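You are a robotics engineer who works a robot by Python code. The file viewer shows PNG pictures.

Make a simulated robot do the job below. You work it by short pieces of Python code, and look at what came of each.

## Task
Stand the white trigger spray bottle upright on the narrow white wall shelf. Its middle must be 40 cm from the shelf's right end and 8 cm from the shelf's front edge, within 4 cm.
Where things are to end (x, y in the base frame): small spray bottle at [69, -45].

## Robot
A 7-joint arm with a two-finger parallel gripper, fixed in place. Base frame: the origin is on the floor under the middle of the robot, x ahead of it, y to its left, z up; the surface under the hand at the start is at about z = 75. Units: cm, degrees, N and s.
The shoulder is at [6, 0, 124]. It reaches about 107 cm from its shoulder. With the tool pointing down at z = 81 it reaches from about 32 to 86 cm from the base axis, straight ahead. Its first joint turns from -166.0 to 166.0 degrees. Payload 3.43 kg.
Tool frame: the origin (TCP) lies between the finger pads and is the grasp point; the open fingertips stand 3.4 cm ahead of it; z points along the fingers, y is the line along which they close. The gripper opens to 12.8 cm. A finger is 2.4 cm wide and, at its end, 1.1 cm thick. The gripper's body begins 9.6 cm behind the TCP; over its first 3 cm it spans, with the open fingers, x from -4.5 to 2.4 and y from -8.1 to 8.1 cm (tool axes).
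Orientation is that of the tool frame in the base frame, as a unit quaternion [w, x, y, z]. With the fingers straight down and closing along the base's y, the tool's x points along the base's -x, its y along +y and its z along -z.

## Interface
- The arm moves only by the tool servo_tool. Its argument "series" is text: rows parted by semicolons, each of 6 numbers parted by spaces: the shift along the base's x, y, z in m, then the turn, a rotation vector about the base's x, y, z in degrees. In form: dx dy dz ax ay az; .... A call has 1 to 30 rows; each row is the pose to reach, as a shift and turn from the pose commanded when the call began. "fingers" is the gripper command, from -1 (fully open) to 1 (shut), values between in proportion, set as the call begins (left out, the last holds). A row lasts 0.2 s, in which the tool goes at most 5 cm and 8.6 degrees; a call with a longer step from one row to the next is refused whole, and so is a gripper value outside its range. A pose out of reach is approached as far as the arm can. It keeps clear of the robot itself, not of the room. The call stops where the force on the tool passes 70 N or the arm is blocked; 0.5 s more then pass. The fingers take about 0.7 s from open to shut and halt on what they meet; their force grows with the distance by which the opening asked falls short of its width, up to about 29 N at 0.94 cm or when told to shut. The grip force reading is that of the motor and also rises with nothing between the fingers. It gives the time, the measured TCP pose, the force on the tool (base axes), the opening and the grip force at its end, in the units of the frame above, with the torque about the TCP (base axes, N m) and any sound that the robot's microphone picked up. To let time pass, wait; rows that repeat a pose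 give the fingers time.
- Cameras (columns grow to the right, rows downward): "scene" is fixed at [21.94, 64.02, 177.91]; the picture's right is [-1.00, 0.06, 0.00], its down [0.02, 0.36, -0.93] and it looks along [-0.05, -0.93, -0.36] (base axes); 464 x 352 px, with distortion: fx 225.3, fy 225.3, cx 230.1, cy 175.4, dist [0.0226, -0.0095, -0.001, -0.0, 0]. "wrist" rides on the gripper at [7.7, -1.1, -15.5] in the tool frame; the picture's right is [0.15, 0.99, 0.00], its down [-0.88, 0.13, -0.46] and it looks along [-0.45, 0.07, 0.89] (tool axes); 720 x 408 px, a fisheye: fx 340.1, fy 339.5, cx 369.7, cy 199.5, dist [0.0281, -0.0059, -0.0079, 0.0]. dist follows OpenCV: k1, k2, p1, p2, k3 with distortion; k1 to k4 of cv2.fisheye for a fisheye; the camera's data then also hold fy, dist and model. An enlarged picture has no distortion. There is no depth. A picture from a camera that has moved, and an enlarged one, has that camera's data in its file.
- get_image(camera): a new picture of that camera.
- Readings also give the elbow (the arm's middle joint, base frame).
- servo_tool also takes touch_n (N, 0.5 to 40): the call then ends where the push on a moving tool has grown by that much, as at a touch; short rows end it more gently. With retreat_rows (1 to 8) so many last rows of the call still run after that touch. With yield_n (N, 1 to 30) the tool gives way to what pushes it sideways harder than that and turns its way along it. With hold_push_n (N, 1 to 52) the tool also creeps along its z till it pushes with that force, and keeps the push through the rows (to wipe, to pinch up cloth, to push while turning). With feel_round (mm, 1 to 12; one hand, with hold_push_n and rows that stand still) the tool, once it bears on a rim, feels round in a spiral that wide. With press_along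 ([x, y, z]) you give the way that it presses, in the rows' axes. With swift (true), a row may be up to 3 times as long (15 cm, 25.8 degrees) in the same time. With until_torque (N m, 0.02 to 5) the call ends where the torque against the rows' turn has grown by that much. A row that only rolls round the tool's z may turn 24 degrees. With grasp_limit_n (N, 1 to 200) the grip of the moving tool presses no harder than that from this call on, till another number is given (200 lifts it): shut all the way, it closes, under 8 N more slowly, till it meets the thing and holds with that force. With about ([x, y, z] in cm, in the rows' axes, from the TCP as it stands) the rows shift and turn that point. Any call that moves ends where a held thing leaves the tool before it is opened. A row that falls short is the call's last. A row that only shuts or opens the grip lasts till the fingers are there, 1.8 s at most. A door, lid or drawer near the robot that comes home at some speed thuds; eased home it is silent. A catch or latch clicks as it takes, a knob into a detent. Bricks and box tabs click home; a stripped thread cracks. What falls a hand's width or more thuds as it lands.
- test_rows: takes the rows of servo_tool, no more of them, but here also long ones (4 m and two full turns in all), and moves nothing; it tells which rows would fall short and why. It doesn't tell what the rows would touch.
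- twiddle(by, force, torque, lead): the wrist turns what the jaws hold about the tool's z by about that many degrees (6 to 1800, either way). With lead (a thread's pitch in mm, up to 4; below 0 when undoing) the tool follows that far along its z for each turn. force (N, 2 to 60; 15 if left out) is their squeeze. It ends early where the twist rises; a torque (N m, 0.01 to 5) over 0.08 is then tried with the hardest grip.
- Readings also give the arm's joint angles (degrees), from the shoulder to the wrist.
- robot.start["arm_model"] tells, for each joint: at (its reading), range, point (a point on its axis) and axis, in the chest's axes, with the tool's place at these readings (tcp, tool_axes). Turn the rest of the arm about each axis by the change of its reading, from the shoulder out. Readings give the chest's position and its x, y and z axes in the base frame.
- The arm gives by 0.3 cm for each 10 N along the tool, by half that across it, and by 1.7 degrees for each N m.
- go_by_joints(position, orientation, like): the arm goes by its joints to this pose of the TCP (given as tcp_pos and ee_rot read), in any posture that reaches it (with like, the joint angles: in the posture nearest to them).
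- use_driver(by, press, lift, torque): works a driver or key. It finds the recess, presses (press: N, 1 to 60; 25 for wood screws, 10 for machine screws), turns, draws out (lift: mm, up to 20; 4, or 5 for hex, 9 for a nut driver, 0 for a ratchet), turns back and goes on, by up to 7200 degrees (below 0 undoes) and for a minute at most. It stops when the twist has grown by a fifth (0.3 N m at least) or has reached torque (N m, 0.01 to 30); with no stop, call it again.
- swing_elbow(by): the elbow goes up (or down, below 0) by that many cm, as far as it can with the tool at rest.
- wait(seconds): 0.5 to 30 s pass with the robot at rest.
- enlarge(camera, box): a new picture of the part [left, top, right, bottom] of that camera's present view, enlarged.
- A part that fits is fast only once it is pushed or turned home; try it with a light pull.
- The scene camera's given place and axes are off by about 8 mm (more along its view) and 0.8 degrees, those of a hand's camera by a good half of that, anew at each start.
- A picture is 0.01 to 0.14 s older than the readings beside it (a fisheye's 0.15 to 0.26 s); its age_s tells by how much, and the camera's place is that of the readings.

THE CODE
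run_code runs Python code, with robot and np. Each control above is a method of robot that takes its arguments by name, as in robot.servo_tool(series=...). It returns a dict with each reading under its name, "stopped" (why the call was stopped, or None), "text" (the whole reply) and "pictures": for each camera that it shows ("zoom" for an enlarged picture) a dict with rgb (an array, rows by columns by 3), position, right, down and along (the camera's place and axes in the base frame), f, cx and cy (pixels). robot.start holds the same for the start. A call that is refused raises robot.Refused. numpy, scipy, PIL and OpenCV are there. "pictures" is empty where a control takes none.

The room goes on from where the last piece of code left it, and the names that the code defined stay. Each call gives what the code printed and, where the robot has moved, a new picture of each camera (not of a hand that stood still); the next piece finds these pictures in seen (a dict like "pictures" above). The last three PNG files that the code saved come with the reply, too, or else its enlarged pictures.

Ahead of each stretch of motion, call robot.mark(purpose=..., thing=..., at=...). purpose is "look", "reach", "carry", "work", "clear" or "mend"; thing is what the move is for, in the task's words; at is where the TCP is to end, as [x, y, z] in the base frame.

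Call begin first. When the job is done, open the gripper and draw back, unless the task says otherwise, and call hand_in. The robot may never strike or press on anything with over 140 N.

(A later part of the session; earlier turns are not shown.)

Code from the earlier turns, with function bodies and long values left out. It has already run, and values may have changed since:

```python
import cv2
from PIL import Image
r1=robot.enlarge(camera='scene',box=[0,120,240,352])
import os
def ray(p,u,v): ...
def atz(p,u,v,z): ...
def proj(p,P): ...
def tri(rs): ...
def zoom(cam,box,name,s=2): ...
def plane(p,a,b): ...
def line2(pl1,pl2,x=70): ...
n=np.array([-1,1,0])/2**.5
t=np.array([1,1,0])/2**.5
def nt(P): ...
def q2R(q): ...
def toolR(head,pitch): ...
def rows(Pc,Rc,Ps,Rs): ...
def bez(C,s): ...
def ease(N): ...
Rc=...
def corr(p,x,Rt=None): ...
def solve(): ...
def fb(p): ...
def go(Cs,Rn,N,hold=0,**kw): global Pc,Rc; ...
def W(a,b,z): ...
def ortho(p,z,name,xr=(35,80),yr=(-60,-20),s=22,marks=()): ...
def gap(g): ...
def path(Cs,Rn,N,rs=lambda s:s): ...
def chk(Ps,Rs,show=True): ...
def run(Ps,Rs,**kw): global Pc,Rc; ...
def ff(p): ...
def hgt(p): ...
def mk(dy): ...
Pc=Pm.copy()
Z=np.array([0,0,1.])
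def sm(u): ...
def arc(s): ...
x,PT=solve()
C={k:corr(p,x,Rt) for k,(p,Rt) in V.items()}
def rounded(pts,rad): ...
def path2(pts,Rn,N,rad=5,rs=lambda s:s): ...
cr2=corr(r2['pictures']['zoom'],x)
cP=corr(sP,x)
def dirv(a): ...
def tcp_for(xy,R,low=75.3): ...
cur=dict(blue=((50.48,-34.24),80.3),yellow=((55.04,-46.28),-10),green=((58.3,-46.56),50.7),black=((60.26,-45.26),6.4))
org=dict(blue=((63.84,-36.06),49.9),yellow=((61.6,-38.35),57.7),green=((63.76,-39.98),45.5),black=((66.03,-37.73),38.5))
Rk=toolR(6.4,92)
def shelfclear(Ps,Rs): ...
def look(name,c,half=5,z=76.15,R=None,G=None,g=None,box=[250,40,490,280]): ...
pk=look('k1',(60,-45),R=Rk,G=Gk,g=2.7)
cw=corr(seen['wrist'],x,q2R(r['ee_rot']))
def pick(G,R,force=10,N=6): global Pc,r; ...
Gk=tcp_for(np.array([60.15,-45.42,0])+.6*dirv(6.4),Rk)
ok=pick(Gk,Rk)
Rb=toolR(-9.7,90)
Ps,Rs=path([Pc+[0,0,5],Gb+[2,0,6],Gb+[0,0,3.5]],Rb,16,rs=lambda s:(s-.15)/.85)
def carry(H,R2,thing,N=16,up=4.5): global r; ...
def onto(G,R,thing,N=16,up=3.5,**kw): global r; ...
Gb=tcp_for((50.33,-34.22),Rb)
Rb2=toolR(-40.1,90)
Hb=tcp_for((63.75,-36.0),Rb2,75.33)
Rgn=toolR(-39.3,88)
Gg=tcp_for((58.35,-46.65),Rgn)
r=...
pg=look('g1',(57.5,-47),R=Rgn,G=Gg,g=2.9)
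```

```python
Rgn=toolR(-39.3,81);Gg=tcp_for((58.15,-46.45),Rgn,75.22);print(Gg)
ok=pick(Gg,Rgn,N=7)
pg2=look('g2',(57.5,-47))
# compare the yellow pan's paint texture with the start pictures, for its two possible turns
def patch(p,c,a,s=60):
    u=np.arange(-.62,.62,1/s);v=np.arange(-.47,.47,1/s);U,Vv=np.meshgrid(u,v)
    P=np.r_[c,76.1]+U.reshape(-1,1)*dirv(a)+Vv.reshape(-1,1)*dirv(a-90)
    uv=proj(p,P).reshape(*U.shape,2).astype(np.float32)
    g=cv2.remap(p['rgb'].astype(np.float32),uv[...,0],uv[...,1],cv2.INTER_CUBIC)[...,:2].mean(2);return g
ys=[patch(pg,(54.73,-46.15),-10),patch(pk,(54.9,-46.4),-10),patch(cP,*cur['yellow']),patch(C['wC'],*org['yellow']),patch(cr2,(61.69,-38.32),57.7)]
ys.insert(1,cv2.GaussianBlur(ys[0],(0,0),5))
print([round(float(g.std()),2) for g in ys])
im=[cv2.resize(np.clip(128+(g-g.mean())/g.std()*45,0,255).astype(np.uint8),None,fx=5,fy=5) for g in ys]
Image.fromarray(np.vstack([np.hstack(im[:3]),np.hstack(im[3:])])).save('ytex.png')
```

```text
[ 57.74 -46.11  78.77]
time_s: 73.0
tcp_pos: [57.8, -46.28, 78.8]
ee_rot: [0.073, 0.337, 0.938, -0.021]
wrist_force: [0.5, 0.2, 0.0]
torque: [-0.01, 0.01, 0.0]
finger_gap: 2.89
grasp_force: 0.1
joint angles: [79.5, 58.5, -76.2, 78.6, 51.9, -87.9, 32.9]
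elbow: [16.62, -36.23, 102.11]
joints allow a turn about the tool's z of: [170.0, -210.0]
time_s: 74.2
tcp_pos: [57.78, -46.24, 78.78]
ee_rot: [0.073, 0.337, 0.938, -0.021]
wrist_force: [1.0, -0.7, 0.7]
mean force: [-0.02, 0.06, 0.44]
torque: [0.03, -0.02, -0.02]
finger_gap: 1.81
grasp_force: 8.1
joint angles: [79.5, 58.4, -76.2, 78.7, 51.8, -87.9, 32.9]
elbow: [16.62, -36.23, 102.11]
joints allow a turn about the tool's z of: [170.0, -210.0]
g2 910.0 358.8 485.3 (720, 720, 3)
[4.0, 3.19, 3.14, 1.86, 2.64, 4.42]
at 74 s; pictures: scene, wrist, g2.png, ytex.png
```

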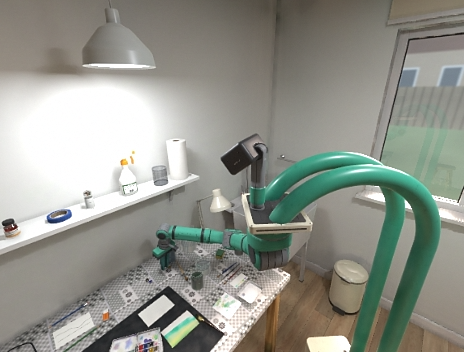

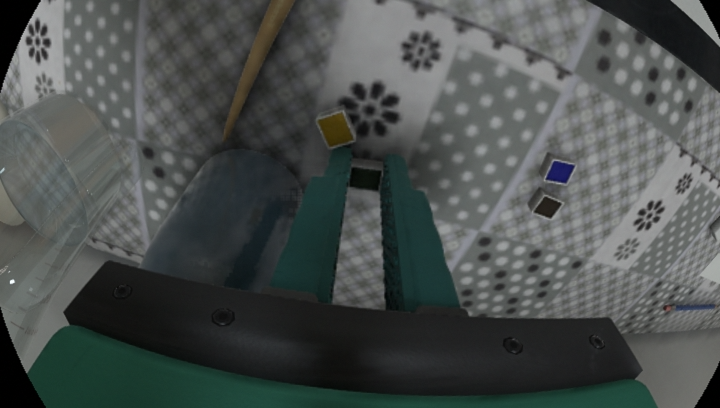

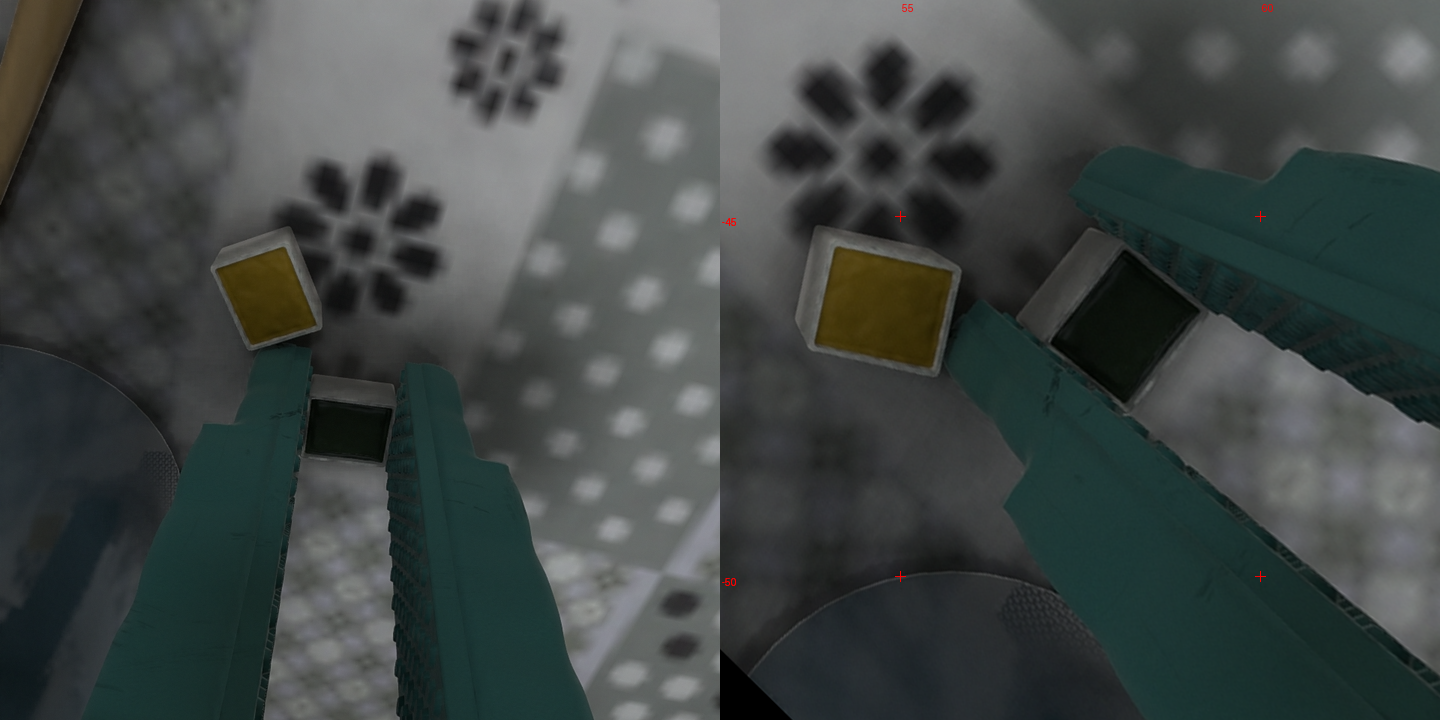

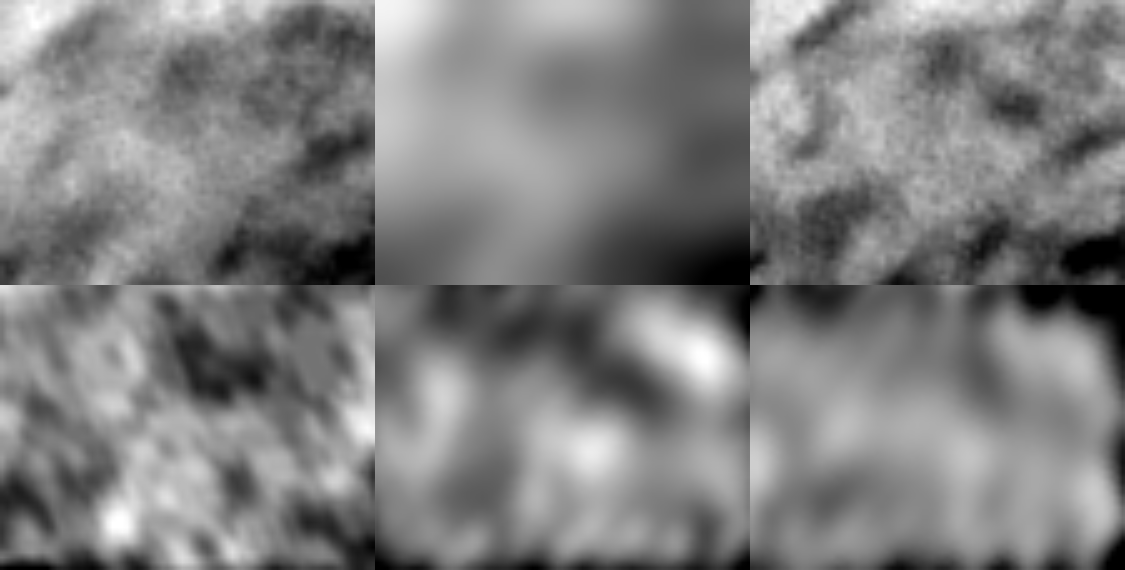

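```python
Rg2=toolR(-44.5,81);Hg=tcp_for((63.25,-40.5),Rg2,75.24)
Ry=toolR(-100,84);Gy=tcp_for((54.95,-46.25),Ry,75.22)
if carry(Hg,Rg2,'green paint pan',N=13):
    r=run([Pc],[Rc],fingers=gap(2.8))
    onto(Gy,Ry,'yellow paint pan',N=16)
py=look('y1',(55,-46.5),R=Ry,G=Gy,g=2.8)
sP3=zoom('scene',[138,250,182,290],'sP3')
```

```text
1.69 1.0 every row is in reach
time_s: 77.1
tcp_pos: [62.92, -40.37, 78.77]
ee_rot: [0.072, 0.377, 0.923, -0.026]
wrist_force: [0.3, -0.1, 0.3]
torque: [0.0, 0.02, -0.02]
finger_gap: 1.78
grasp_force: 8.8
joint angles: [71.8, 58.3, -75.4, 77.9, 50.0, -89.1, 44.5]
elbow: [21.44, -34.38, 101.97]
joints allow a turn about the tool's z of: [160.0, -230.0]
time_s: 77.7
tcp_pos: [62.91, -40.38, 78.81]
ee_rot: [0.072, 0.377, 0.923, -0.026]
wrist_force: [-0.5, 0.3, -0.9]
mean force: [0.04, -0.08, -0.05]
torque: [0.0, 0.0, 0.0]
finger_gap: 2.83
grasp_force: 0.1
joint angles: [71.9, 58.3, -75.4, 78.0, 50.0, -89.2, 44.5]
elbow: [21.44, -34.38, 101.97]
joints allow a turn about the tool's z of: [160.0, -230.0]
1.55 6.1 every row is in reach
time_s: 81.2
tcp_pos: [54.93, -45.97, 82.14]
ee_rot: [0.034, 0.766, 0.641, -0.037]
wrist_force: [-1.0, 0.2, -0.1]
torque: [-0.01, -0.03, 0.0]
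finger_gap: 2.83
grasp_force: 0.1
joint angles: [76.8, 55.4, -66.5, 80.9, 45.0, -103.3, 90.5]
elbow: [18.03, -35.1, 100.69]
joints allow a turn about the tool's z of: [150.0, -270.0]
y1 910.0 358.8 485.3 (720, 720, 3)
sP3 4008.2 1704.9 -1321.3 (708, 928, 3)
at 81 s; pictures: scene, wrist, y1.png, sP3.png
```

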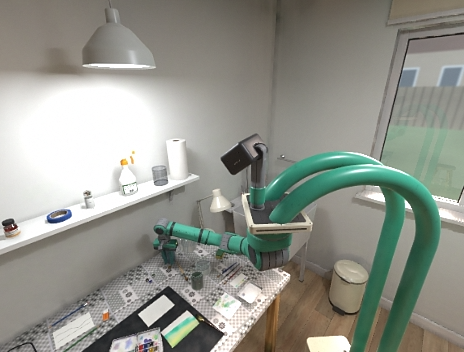

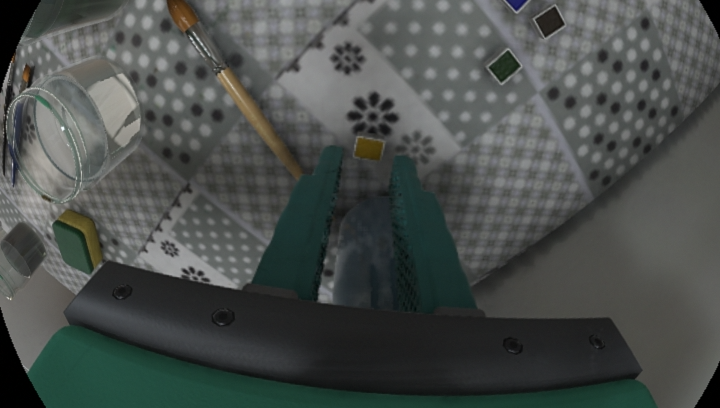

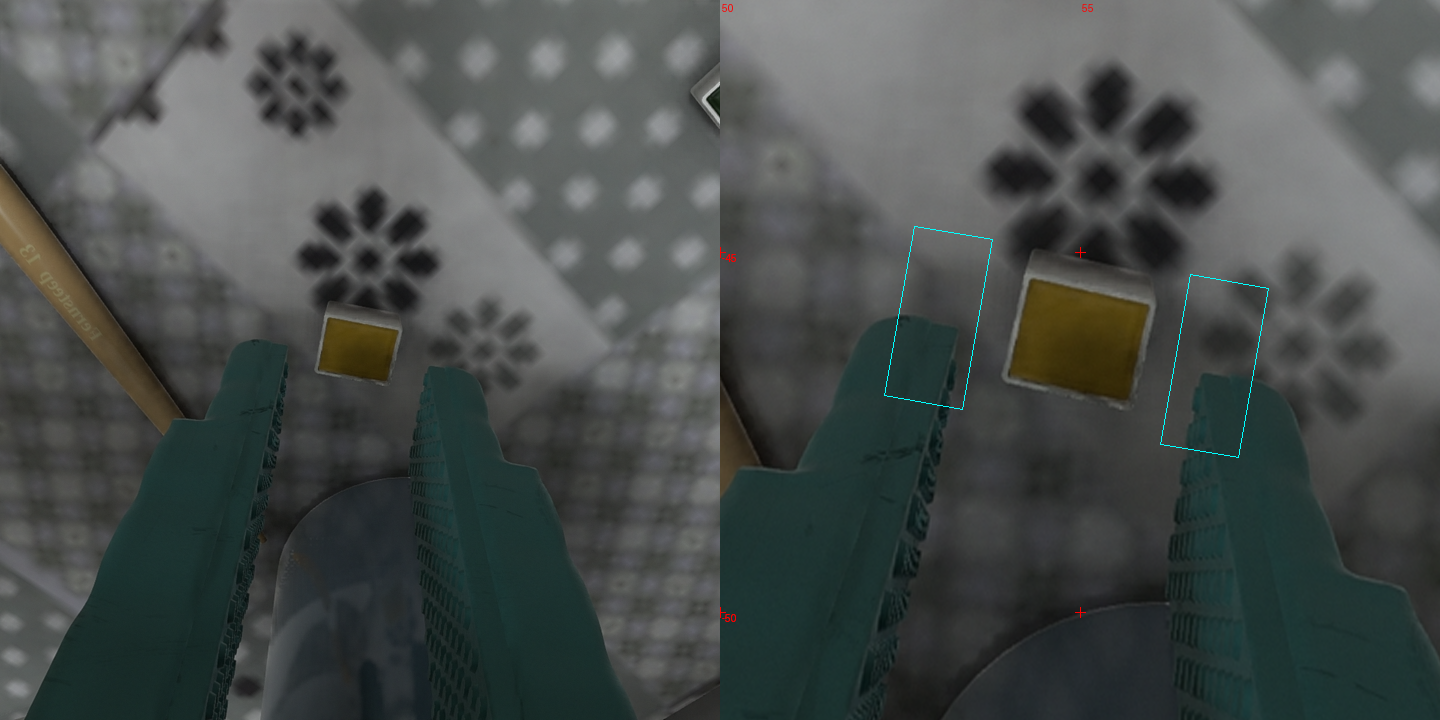

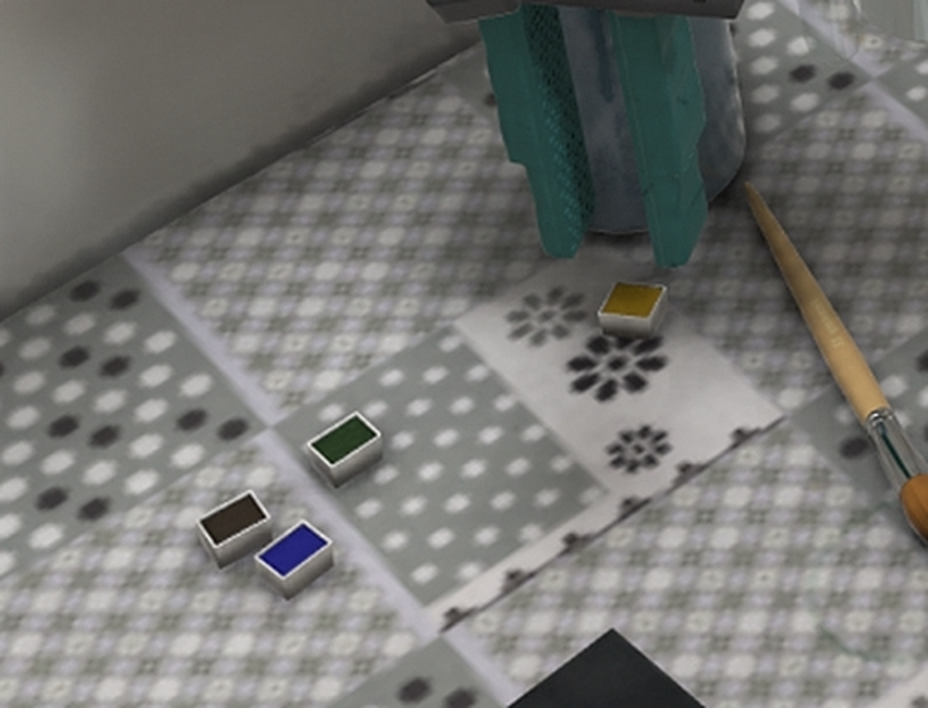

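```python
Ry=toolR(-101,84);Gy=tcp_for((54.98,-46.25),Ry,75.22)
Ry2=toolR(-32.3,84);Hy=tcp_for((60.8,-38.8),Ry2,75.24)
Rr=toolR(-61,90);Gr=tcp_for((46.25,-41.8),Rr,75.2)
if pick(Gy,Ry) and 1.6<r['finger_gap']<2.1 and carry(Hy,Ry2,'yellow paint pan',N=21):
    r=run([Pc],[Rc],fingers=gap(2.6))
    onto(Gr,Rr,'paint brush',N=14)
pr=look('r1',(47,-42),half=9,z=75.75,R=Rr,G=Gr,g=2.6,box=[230,0,510,280])
sP4=zoom('scene',[138,250,194,295],'sP4')
```

```text
time_s: 83.2
tcp_pos: [55.16, -45.9, 78.76]
ee_rot: [0.035, 0.771, 0.635, -0.036]
wrist_force: [0.3, 0.8, -0.5]
torque: [0.02, -0.04, -0.01]
finger_gap: 2.83
grasp_force: 0.1
joint angles: [76.2, 53.3, -66.9, 78.1, 42.8, -100.3, 90.2]
elbow: [18.29, -33.91, 99.47]
joints allow a turn about the tool's z of: [140.0, -270.0]
time_s: 84.4
tcp_pos: [55.14, -45.93, 78.72]
ee_rot: [0.034, 0.771, 0.635, -0.036]
wrist_force: [0.6, 0.1, 1.5]
mean force: [0.04, 0.26, -0.1]
torque: [0.02, 0.01, 0.01]
finger_gap: 1.83
grasp_force: 7.9
joint angles: [76.2, 53.3, -66.9, 78.1, 42.8, -100.3, 90.1]
elbow: [18.29, -33.91, 99.47]
joints allow a turn about the tool's z of: [140.0, -270.0]
1.21 8.17 every row is in reach
time_s: 88.9
tcp_pos: [60.6, -38.53, 78.8]
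ee_rot: [0.053, 0.279, 0.959, -0.009]
wrist_force: [-0.3, -0.1, 0.6]
torque: [0.03, -0.02, 0.01]
finger_gap: 1.8
grasp_force: 7.7
joint angles: [75.0, 58.0, -77.3, 82.1, 53.6, -91.0, 33.7]
elbow: [19.33, -35.11, 101.8]
joints allow a turn about the tool's z of: [220.0, -210.0]
time_s: 89.5
tcp_pos: [60.61, -38.55, 78.78]
ee_rot: [0.049, 0.278, 0.959, -0.009]
wrist_force: [0.2, 0.1, 0.0]
mean force: [0.05, -0.21, -0.18]
torque: [-0.01, 0.03, -0.03]
finger_gap: 2.59
grasp_force: 0.0
joint angles: [74.6, 58.2, -77.2, 81.6, 53.7, -91.3, 33.6]
elbow: [19.62, -35.19, 102.05]
joints allow a turn about the tool's z of: [220.0, -210.0]
2.63 3.67 every row is in reach
time_s: 92.7
tcp_pos: [46.4, -41.81, 82.2]
ee_rot: [0.003, 0.508, 0.861, 0.002]
wrist_force: [0.6, 0.8, -0.3]
torque: [-0.02, 0.01, 0.01]
finger_gap: 2.59
grasp_force: 0.1
joint angles: [93.2, 59.4, -82.2, 97.5, 60.2, -100.1, 60.3]
elbow: [8.02, -37.92, 102.36]
joints allow a turn about the tool's z of: [120.0, -240.0]
r1 731.2 358.9 523.5 (720, 720, 3)
sP4 3567.8 1473.9 -1176.1 (708, 928, 3)
at 93 s; pictures: scene, wrist, r1.png, sP4.png
```

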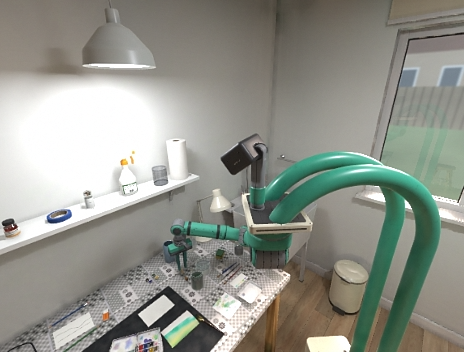

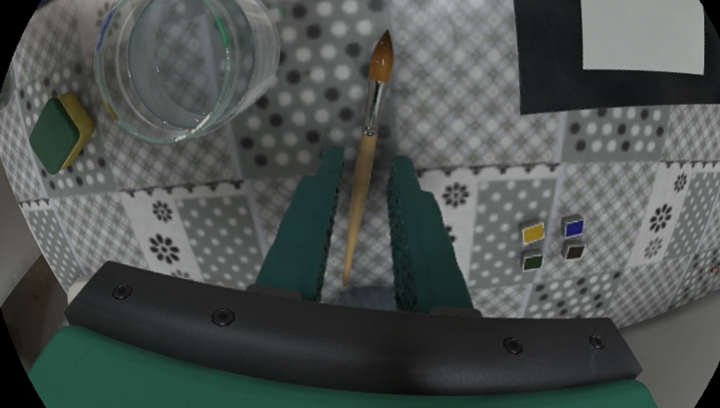

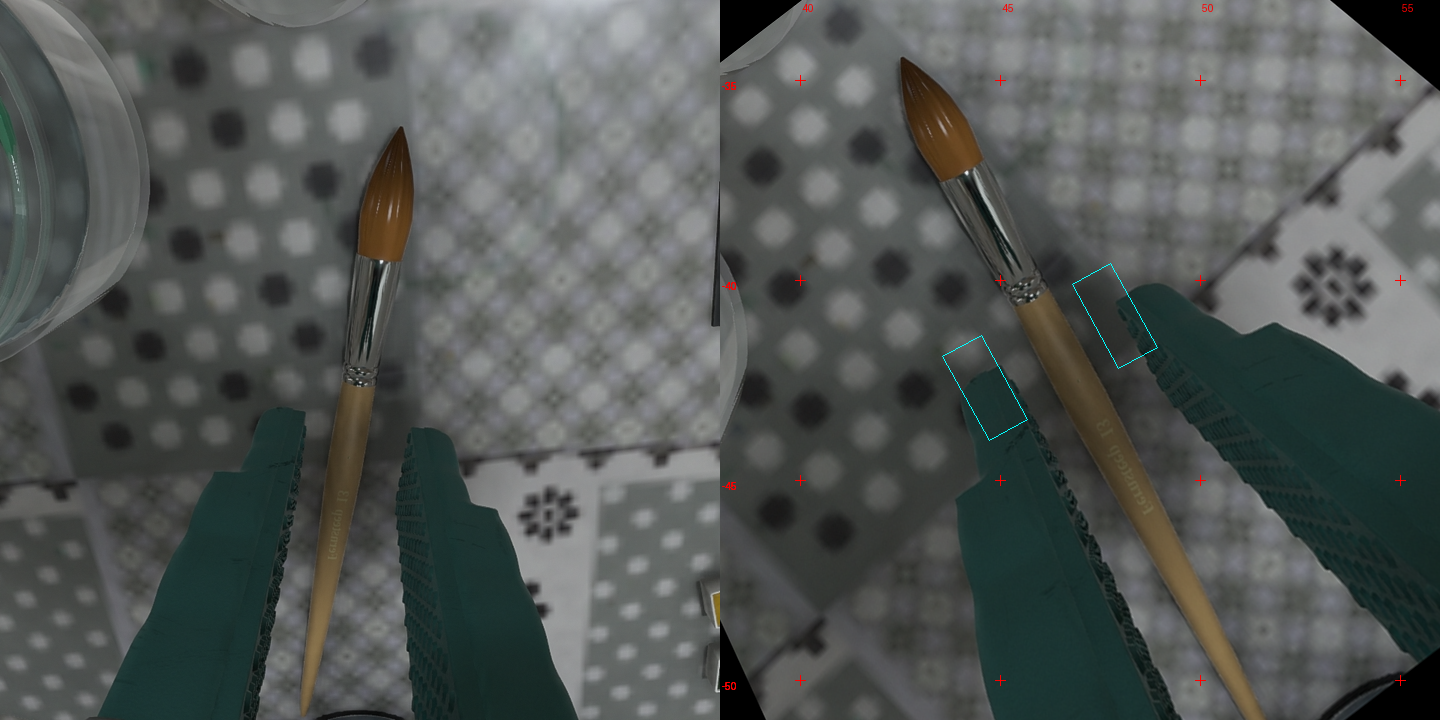

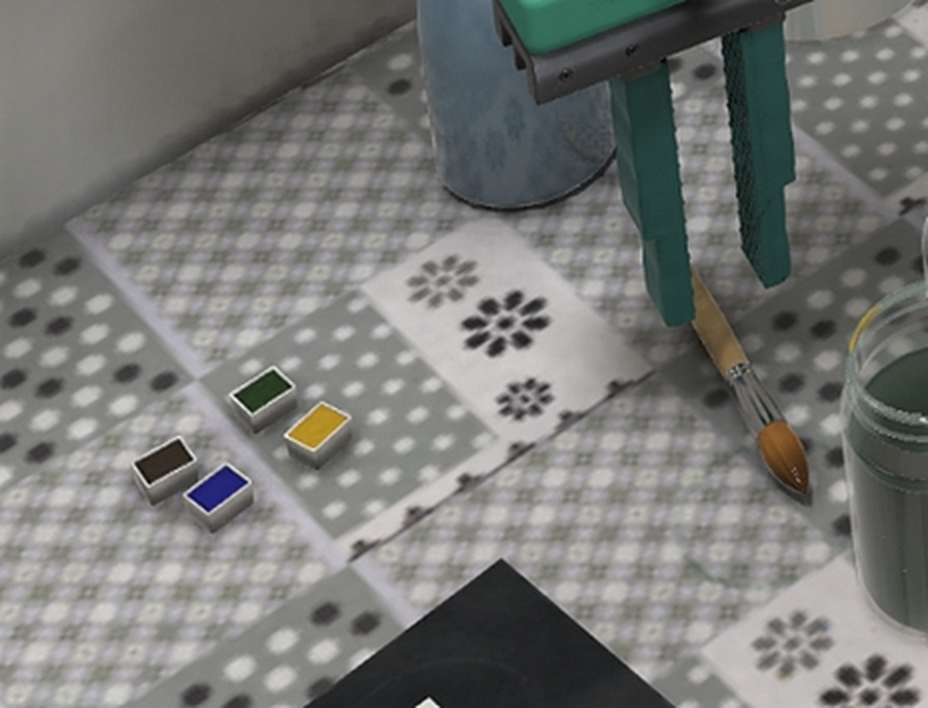

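```python
Rr=toolR(-62.3,90);Gr=tcp_for((46.4,-41.8),Rr,75.15)
a,b=atz(C['wC'],544,400,75.7),atz(C['wC'],410,255,75.6);d=(b-a);d[2]=0;d/=np.linalg.norm(d);hd=np.degrees(np.arctan2(d[1],d[0]));print(a,b,hd)
Rr2=toolR(hd,90);Hr=tcp_for(a+8.3*d+.2*n,Rr2,75.17);print(Hr)
if pick(Gr,Rr,force=12) and .7<r['finger_gap']<1.4:
    Ps,Rs=path([Pc+[-.3,.5,3],Pc+[0,4,4.5],Hr+[-2,0,4.5],Hr+[0,0,2],Hr],Rr2,21,rs=lambda s:(s-.08)/.7)
    cl=min(np.linalg.norm((P+R.apply([-k,0,3]))[:2]-[55.8,-53.65])-3.75 for P,R in zip(Ps[3:],Rs[3:]) for k in(6,9,12))
    print('vase clearance',cl)
    if cl>.2 and chk(Ps,Rs,False):
        robot.mark(purpose='mend',thing='paint brush',at=[float(v) for v in Hr])
        r=run(Ps,Rs)
pr2=look('r2',(59,-35),half=9,z=75.75,box=[230,0,510,280])
sP5=zoom('scene',[130,250,186,297],'sP5')
```

```text
[ 65.4  -28.36  75.7 ] [ 51.77 -43.13  75.6 ] -132.69985450421757
[ 59.63 -34.32  78.57]
time_s: 94.7
tcp_pos: [46.33, -41.84, 78.72]
ee_rot: [0.003, 0.519, 0.855, 0.003]
wrist_force: [0.4, 0.8, 0.5]
torque: [0.02, 0.04, 0.01]
finger_gap: 2.59
grasp_force: 0.0
joint angles: [93.3, 56.6, -83.7, 95.1, 57.1, -97.7, 60.0]
elbow: [7.89, -36.66, 100.35]
joints allow a turn about the tool's z of: [130.0, -240.0]
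time_s: 96.0
tcp_pos: [46.29, -41.86, 78.76]
ee_rot: [0.003, 0.519, 0.855, 0.003]
wrist_force: [0.2, -0.3, 1.2]
mean force: [-0.11, 0.1, 0.2]
torque: [-0.01, -0.02, -0.02]
finger_gap: 0.97
grasp_force: 13.4
joint angles: [93.4, 56.6, -83.7, 95.2, 57.1, -97.7, 60.0]
elbow: [7.89, -36.66, 100.35]
joints allow a turn about the tool's z of: [130.0, -240.0]
vase clearance 0.6529252697457588
1.87 7.18 every row is in reach
time_s: 100.5
tcp_pos: [59.62, -34.23, 78.64]
ee_rot: [0.003, 0.916, 0.401, 0.006]
wrist_force: [0.1, -0.8, 0.6]
torque: [-0.01, 0.03, 0.01]
finger_gap: 0.97
grasp_force: 12.8
joint angles: [71.6, 53.0, -71.3, 84.0, 50.3, -100.4, 134.7]
elbow: [20.96, -32.36, 98.87]
joints allow a turn about the tool's z of: [60.0, -320.0]
r2 731.2 358.9 523.5 (720, 720, 3)
sP5 3420.0 1552.7 -1127.3 (708, 928, 3)
at 100 s; pictures: scene, wrist, r2.png, sP5.png
```

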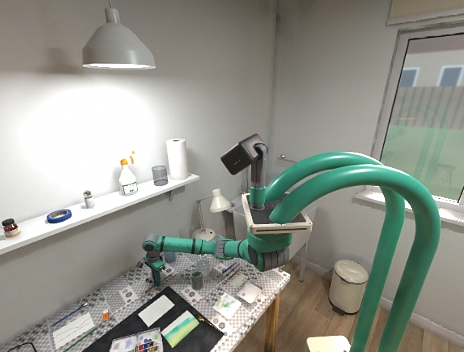

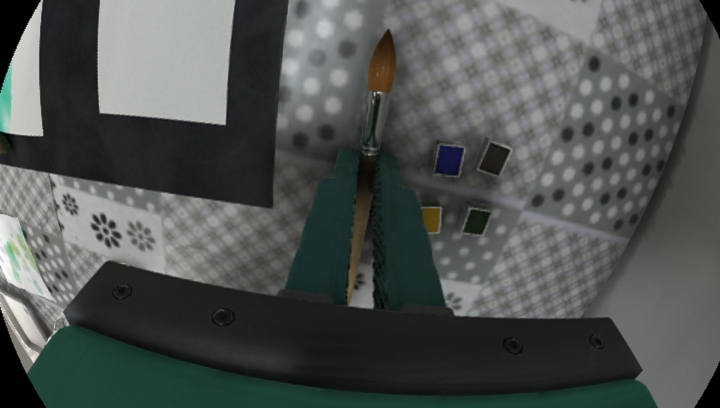

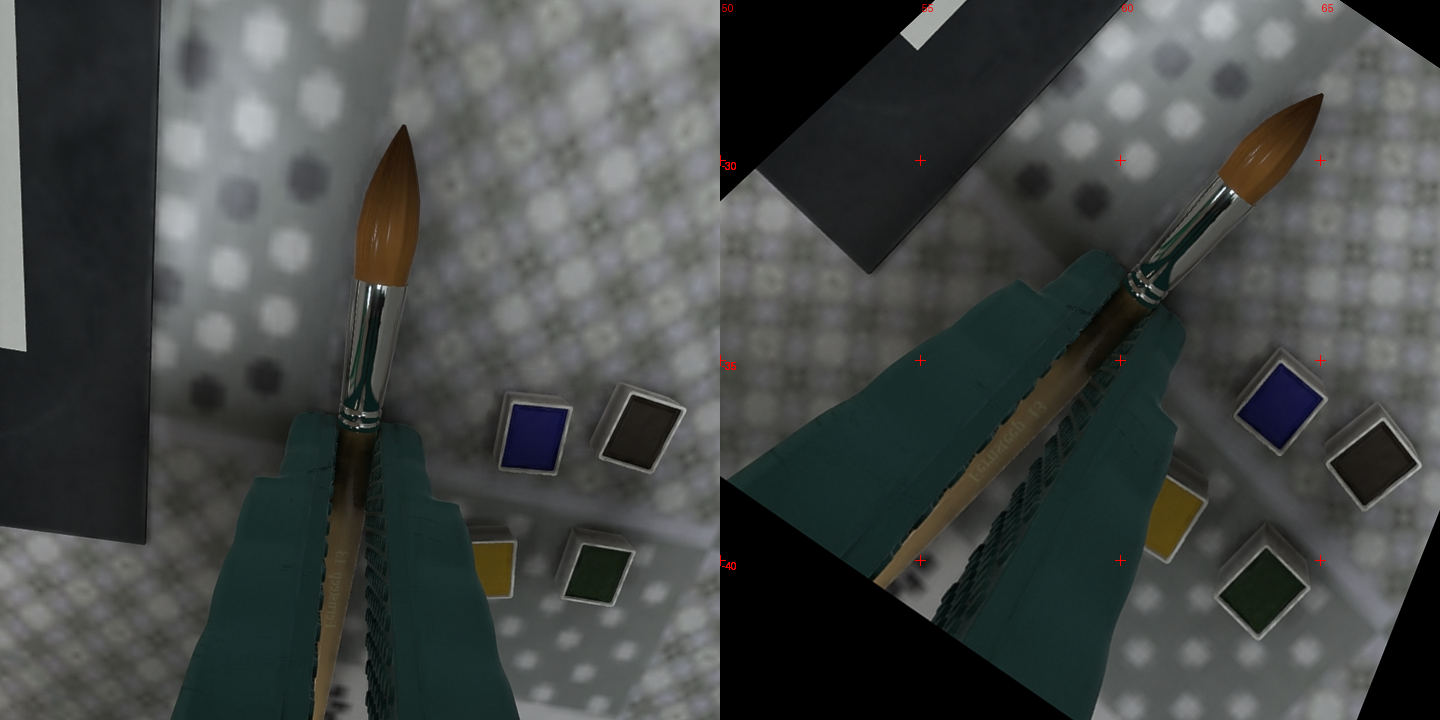

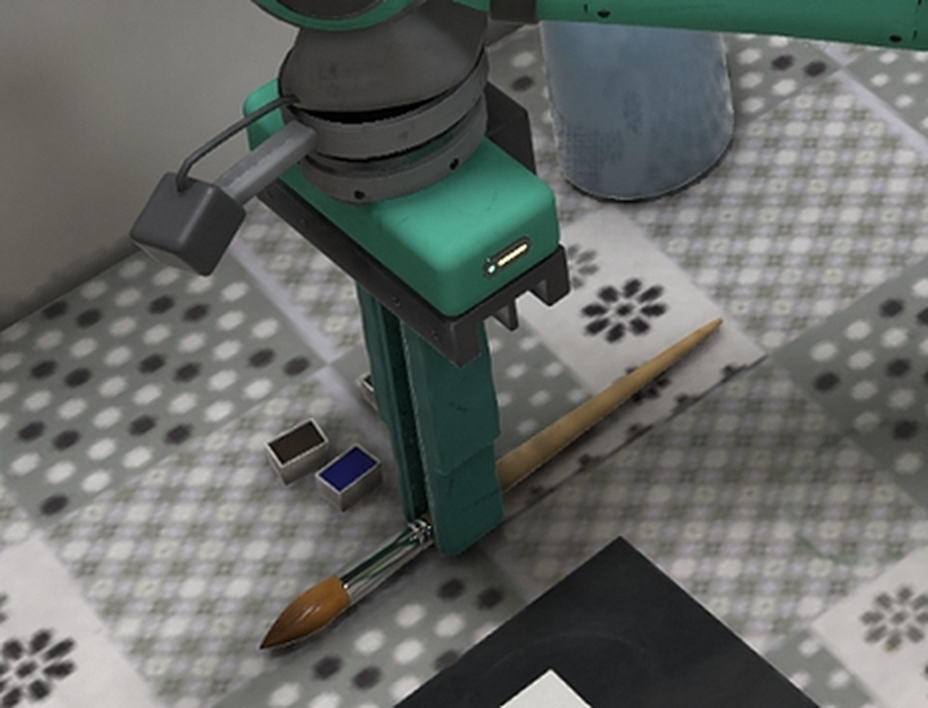

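```python
robot.mark(purpose='clear',thing='paint brush',at=[52,-20,96])
r=run([Pc],[Rc],fingers=gap(2.4))
pz=corr(zoom('wrist',[415,130,525,245],'pz',1),x,q2R(r['ee_rot']))
sZ=corr(zoom('scene',[60,240,150,320],'sZ',1),x);os.remove('sZ.png')
def patch2(p,c,a,s=40,z=76.05):
    u=np.arange(-.55,.551,1/s);v=np.arange(-.4,.401,1/s);U,Vv=np.meshgrid(u,v)
    P=np.r_[c,z]+U.reshape(-1,1)*dirv(a)+Vv.reshape(-1,1)*dirv(a-90)
    uv=proj(p,P).reshape(*U.shape,2).astype(np.float32)
    g=cv2.remap(p['rgb'].astype(np.float32),uv[...,0],uv[...,1],cv2.INTER_CUBIC).mean(2)
    g=cv2.GaussianBlur(g,(0,0),2.0)
    A=np.c_[np.ones(U.size),U.ravel(),Vv.ravel(),U.ravel()**2,Vv.ravel()**2,U.ravel()**6,Vv.ravel()**6,U.ravel()**7,Vv.ravel()**7]
    g=g.ravel()-A@np.linalg.lstsq(A,g.ravel(),rcond=None)[0];return (g/g.std()).reshape(U.shape)
now=dict(blue=((64.0,-36.15),50.5),black=((66.33,-37.58),39),green=((63.55,-40.75),44))
rowsim=[]
for k in now:
    a=patch2(pz,*now[k]);b=patch2(C['wC'],*org[k]);c=patch2(cr2,np.array(org[k][0])+[.09,0],org[k][1])
    e=patch2(C['wA'],*org[k]) if k=='black' else patch2(pk,(54.9,-46.4),-10)
    print(k,[(round(float((a*q).mean()),2),round(float((a[::-1,::-1]*q).mean()),2)) for q in(b,c,e)])
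    rowsim.append(np.hstack([cv2.copyMakeBorder(cv2.resize(np.clip(128+g*50,0,255).astype(np.uint8),None,fx=6,fy=6),4,4,4,4,0) for g in(a,b,c,e)]))
Image.fromarray(np.vstack(rowsim)).save('tex.png')
```

```text
time_s: 101.0
tcp_pos: [59.61, -34.23, 78.62]
ee_rot: [0.003, 0.916, 0.401, 0.006]
wrist_force: [0.2, 0.5, -0.3]
mean force: [0.1, -0.06, 0.39]
torque: [0.0, 0.01, 0.0]
finger_gap: 2.37
grasp_force: 0.1
joint angles: [71.6, 53.0, -71.3, 83.9, 50.3, -100.4, 134.7]
elbow: [20.96, -32.36, 98.87]
joints allow a turn about the tool's z of: [60.0, -320.0]
pz 1965.3 -258.3 436.3 (720, 720, 3)
sZ 1005.1 784.8 -286.2 (354, 464, 3)
blue [(-0.17, 0.42), (-0.06, 0.09), (-0.02, 0.0)]
black [(-0.3, 0.06), (-0.32, 0.19), (-0.22, -0.07)]
green [(0.23, 0.02), (0.12, -0.1), (-0.16, 0.14)]
at 101 s; pictures: scene, wrist, pz.png, tex.png
```

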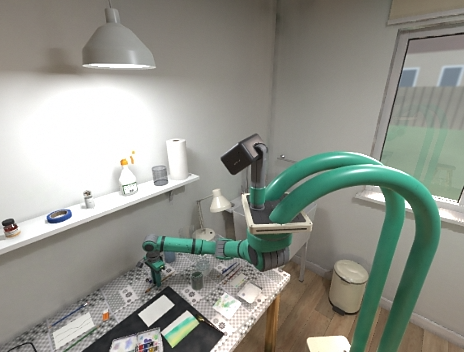

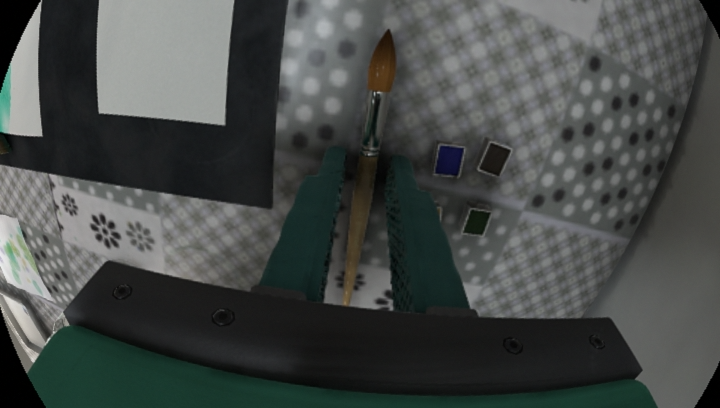

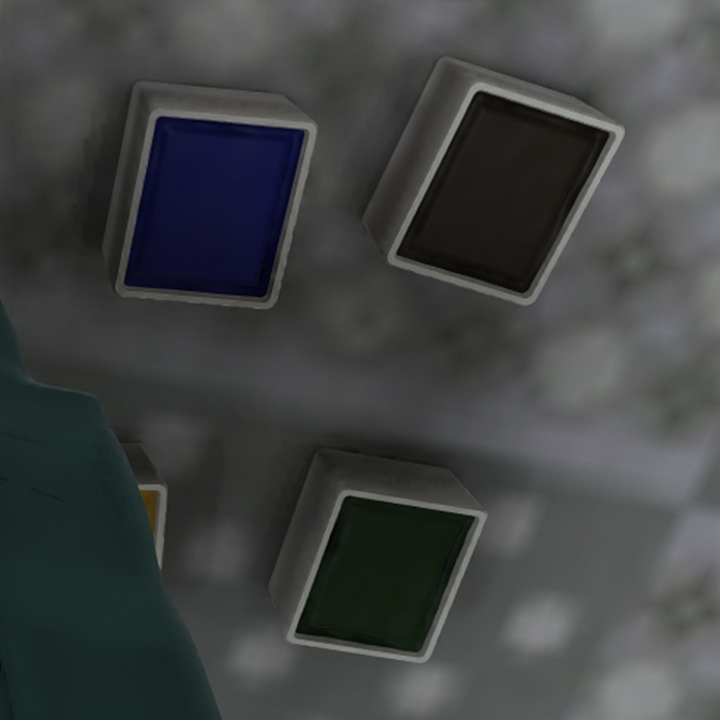

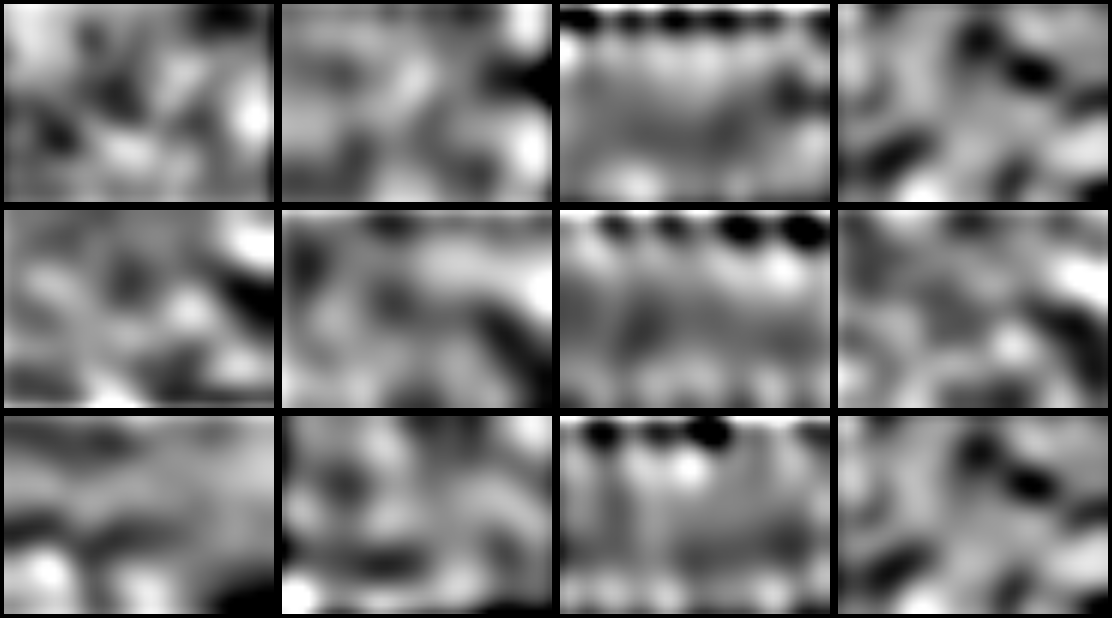

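```python
Ps,Rs=path([Pc+[0,0,3],Pc+[-.5,1,6]],Rc,5);r=run(Ps,Rs)
Ps,Rs=path([Pc+[-2,3,6],np.array([53,-22,96.])],Rc,9)
if chk(Ps,Rs,False) and shelfclear(Ps,Rs)>4:r=run(Ps,Rs,fingers=-1)
Rm=q2R(r['ee_rot']);cw=corr(robot.get_image(camera='wrist')['pictures']['wrist'],x,Rm)
u,v=proj(cw,[63.5,-38.2,76])[0];print(u,v)
box=[int(u-42),int(v-42),int(u+42),int(v+42)]
fr=[robot.enlarge(camera='wrist',box=box)['pictures']['zoom'] for i in range(4)]
pf=corr(fr[0],x,Rm);pf['rgb']=np.mean([f['rgb'] for f in fr],0).astype(np.float32)
Image.fromarray(pf['rgb'].astype(np.uint8)).save('pf.png')
```

```text
time_s: 102.5
tcp_pos: [59.12, -33.18, 84.7]
ee_rot: [0.004, 0.916, 0.401, 0.006]
wrist_force: [-0.3, 0.2, 0.1]
torque: [0.04, -0.02, 0.02]
finger_gap: 2.37
grasp_force: 0.0
joint angles: [72.2, 56.8, -70.6, 89.8, 55.0, -105.3, 139.3]
elbow: [20.8, -34.14, 101.27]
joints allow a turn about the tool's z of: [40.0, -320.0]
2.92 0.0 every row is in reach
time_s: 104.8
tcp_pos: [53.03, -22.02, 95.94]
ee_rot: [0.004, 0.916, 0.4, 0.005]
wrist_force: [0.0, 0.2, 0.1]
torque: [0.03, -0.01, -0.01]
finger_gap: 12.83
grasp_force: 0.1
joint angles: [77.0, 75.8, -83.0, 114.0, 79.1, -101.6, 167.7]
elbow: [19.38, -40.2, 113.53]
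joints allow a turn about the tool's z of: [0.0, -340.0]
517.7273786995111 177.1462152542495
at 105 s; pictures: scene, wrist, pf.png
```

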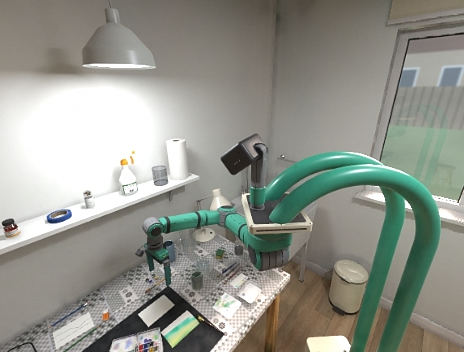

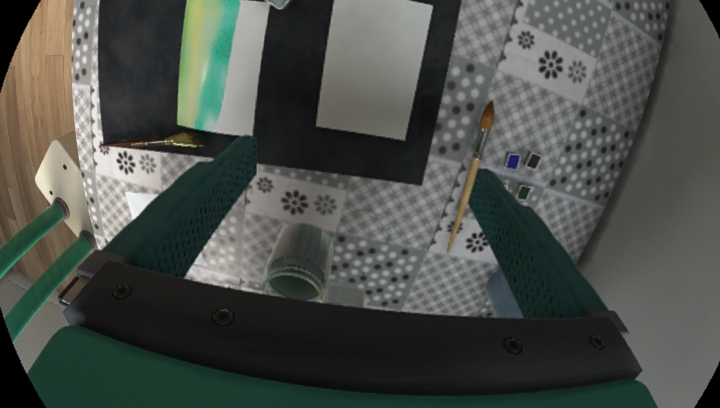

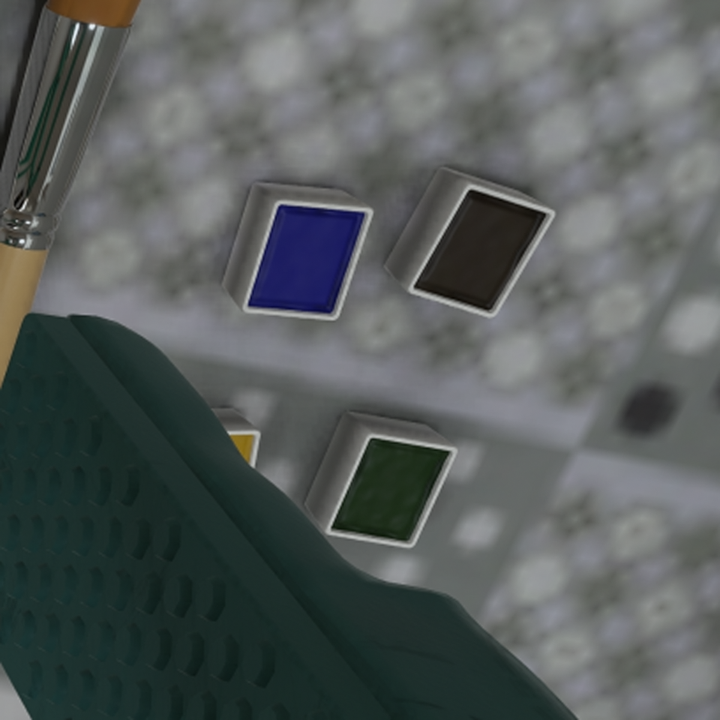

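```python
def cpose(p,cs,z=76.15):
    Q=np.array([atz(p,*c,z)[:2] for c in cs]);d=(Q[0]-Q[3])+(Q[1]-Q[2]);return Q.mean(0),np.degrees(np.arctan2(d[1],d[0]))
cf=dict(blue=[(275,200),(375,206),(336,321),(241,313)],black=[(469,183),(556,209),(494,319),(407,290)],green=[(368,432),(458,447),(413,548),(325,532)])
def samp(p,c,a,ch,z=76.08,s=40,hu=.6,hv=.45,bl=2.0):
    u=np.arange(-hu,hu+1e-3,1/s);v=np.arange(-hv,hv+1e-3,1/s);U,Vv=np.meshgrid(u,v)
    P=np.r_[c,z]+U.reshape(-1,1)*dirv(a)+Vv.reshape(-1,1)*dirv(a-90)
    uv=proj(p,P).reshape(*U.shape,2).astype(np.float32)
    g=cv2.remap(p['rgb'].astype(np.float32),uv[...,0],uv[...,1],cv2.INTER_CUBIC)@np.array(ch,np.float32)
    g=cv2.GaussianBlur(g,(0,0),bl)
    A=np.c_[np.ones(U.size),U.ravel(),Vv.ravel(),U.ravel()**8,Vv.ravel()**8,U.ravel()**9,Vv.ravel()**9]
    g=g.ravel()-A@np.linalg.lstsq(A,g.ravel(),rcond=None)[0];return (g/g.std()).reshape(U.shape)
ims=[]
for k in cf:
    c,a=cpose(pf,cf[k]);print(k,c,round(a,1),'start',org[k])
    ch=[1,1,1]
    A_=samp(pf,c,a,ch,hu=.55,hv=.4,bl=2.8);row=[A_]
    for nm in(['wC','wA'] if k=='black' else ['wC']):
        best=[]
        for fl in(0,180):
            sc=[(float((A_*samp(C[nm],np.array(org[k][0])+[dx,dy],org[k][1]+fl,ch,hu=.55,hv=.4,bl=1.5)).mean()),dx,dy) for dx in(-.06,-.03,0,.03,.06) for dy in(-.06,-.03,0,.03,.06)]
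            best.append(np.round(max(sc),2))
        print('  ',nm,best)
    row+=[samp(C['wC'],org[k][0],org[k][1]+fl,ch,hu=.55,hv=.4,bl=1.5) for fl in(0,180)]
    ims.append(np.hstack([cv2.copyMakeBorder(cv2.resize(np.clip(128+g*50,0,255).astype(np.uint8),None,fx=6,fy=6),4,4,4,4,0) for g in row]))
Image.fromarray(np.vstack(ims)).save('tex.png')
```

```text
blue [ 63.78 -36.04] 50.2 start ((63.84, -36.06), 49.9)
   wC [array([0.86, 0.03, 0.  ]), array([ 0.6 ,  0.06, -0.06])]
black [ 66.1  -37.44] 38.9 start ((66.03, -37.73), 38.5)
   wC [array([0.84, 0.  , 0.  ]), array([ 0.5 ,  0.  , -0.03])]
   wA [array([0.92, 0.03, 0.03]), array([0.51, 0.06, 0.06])]
green [ 63.36 -40.59] 45.9 start ((63.76, -39.98), 45.5)
   wC [array([0.92, 0.  , 0.  ]), array([ 0.63, -0.06,  0.03])]
at 105 s; pictures: tex.png
```

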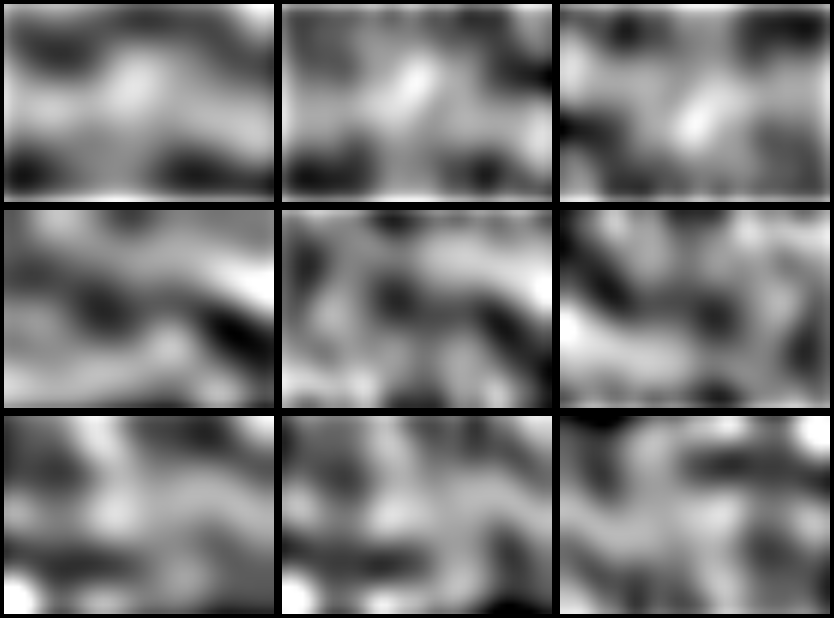

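```python
e=robot.enlarge(camera='scene',box=[0,120,240,352])['pictures']['zoom']
Image.fromarray(np.hstack([r1['pictures']['zoom']['rgb'],e['rgb']])).resize((1856,708),Image.LANCZOS).save('cmp.png')
sf=corr(zoom('scene',[100,135,210,215],'sf'),x)
pb_=corr(robot.enlarge(camera='wrist',box=[400,90,560,260])['pictures']['zoom'],x,Rm)
a=ortho(C['wC'],75.8,'br',xr=(48,70),yr=(-47,-25),s=34);b=ortho(pb_,75.8,'br',xr=(48,70),yr=(-47,-25),s=34)
Image.fromarray(np.hstack([a,b])).save('br.png')
B=np.array([69.42,-44.89,144.22]);print(proj(sf,B),'from right end',(B-PT['ct'])@t,'from front',-(B-PT['ct'])@n)
```

```text
sf 1914.4 1098.9 357.9 (708, 928, 3)
[[202.57 248.92]] from right end 40.04373784842345 from front 8.121625037536589
at 105 s; pictures: cmp.png, sf.png, br.png
```

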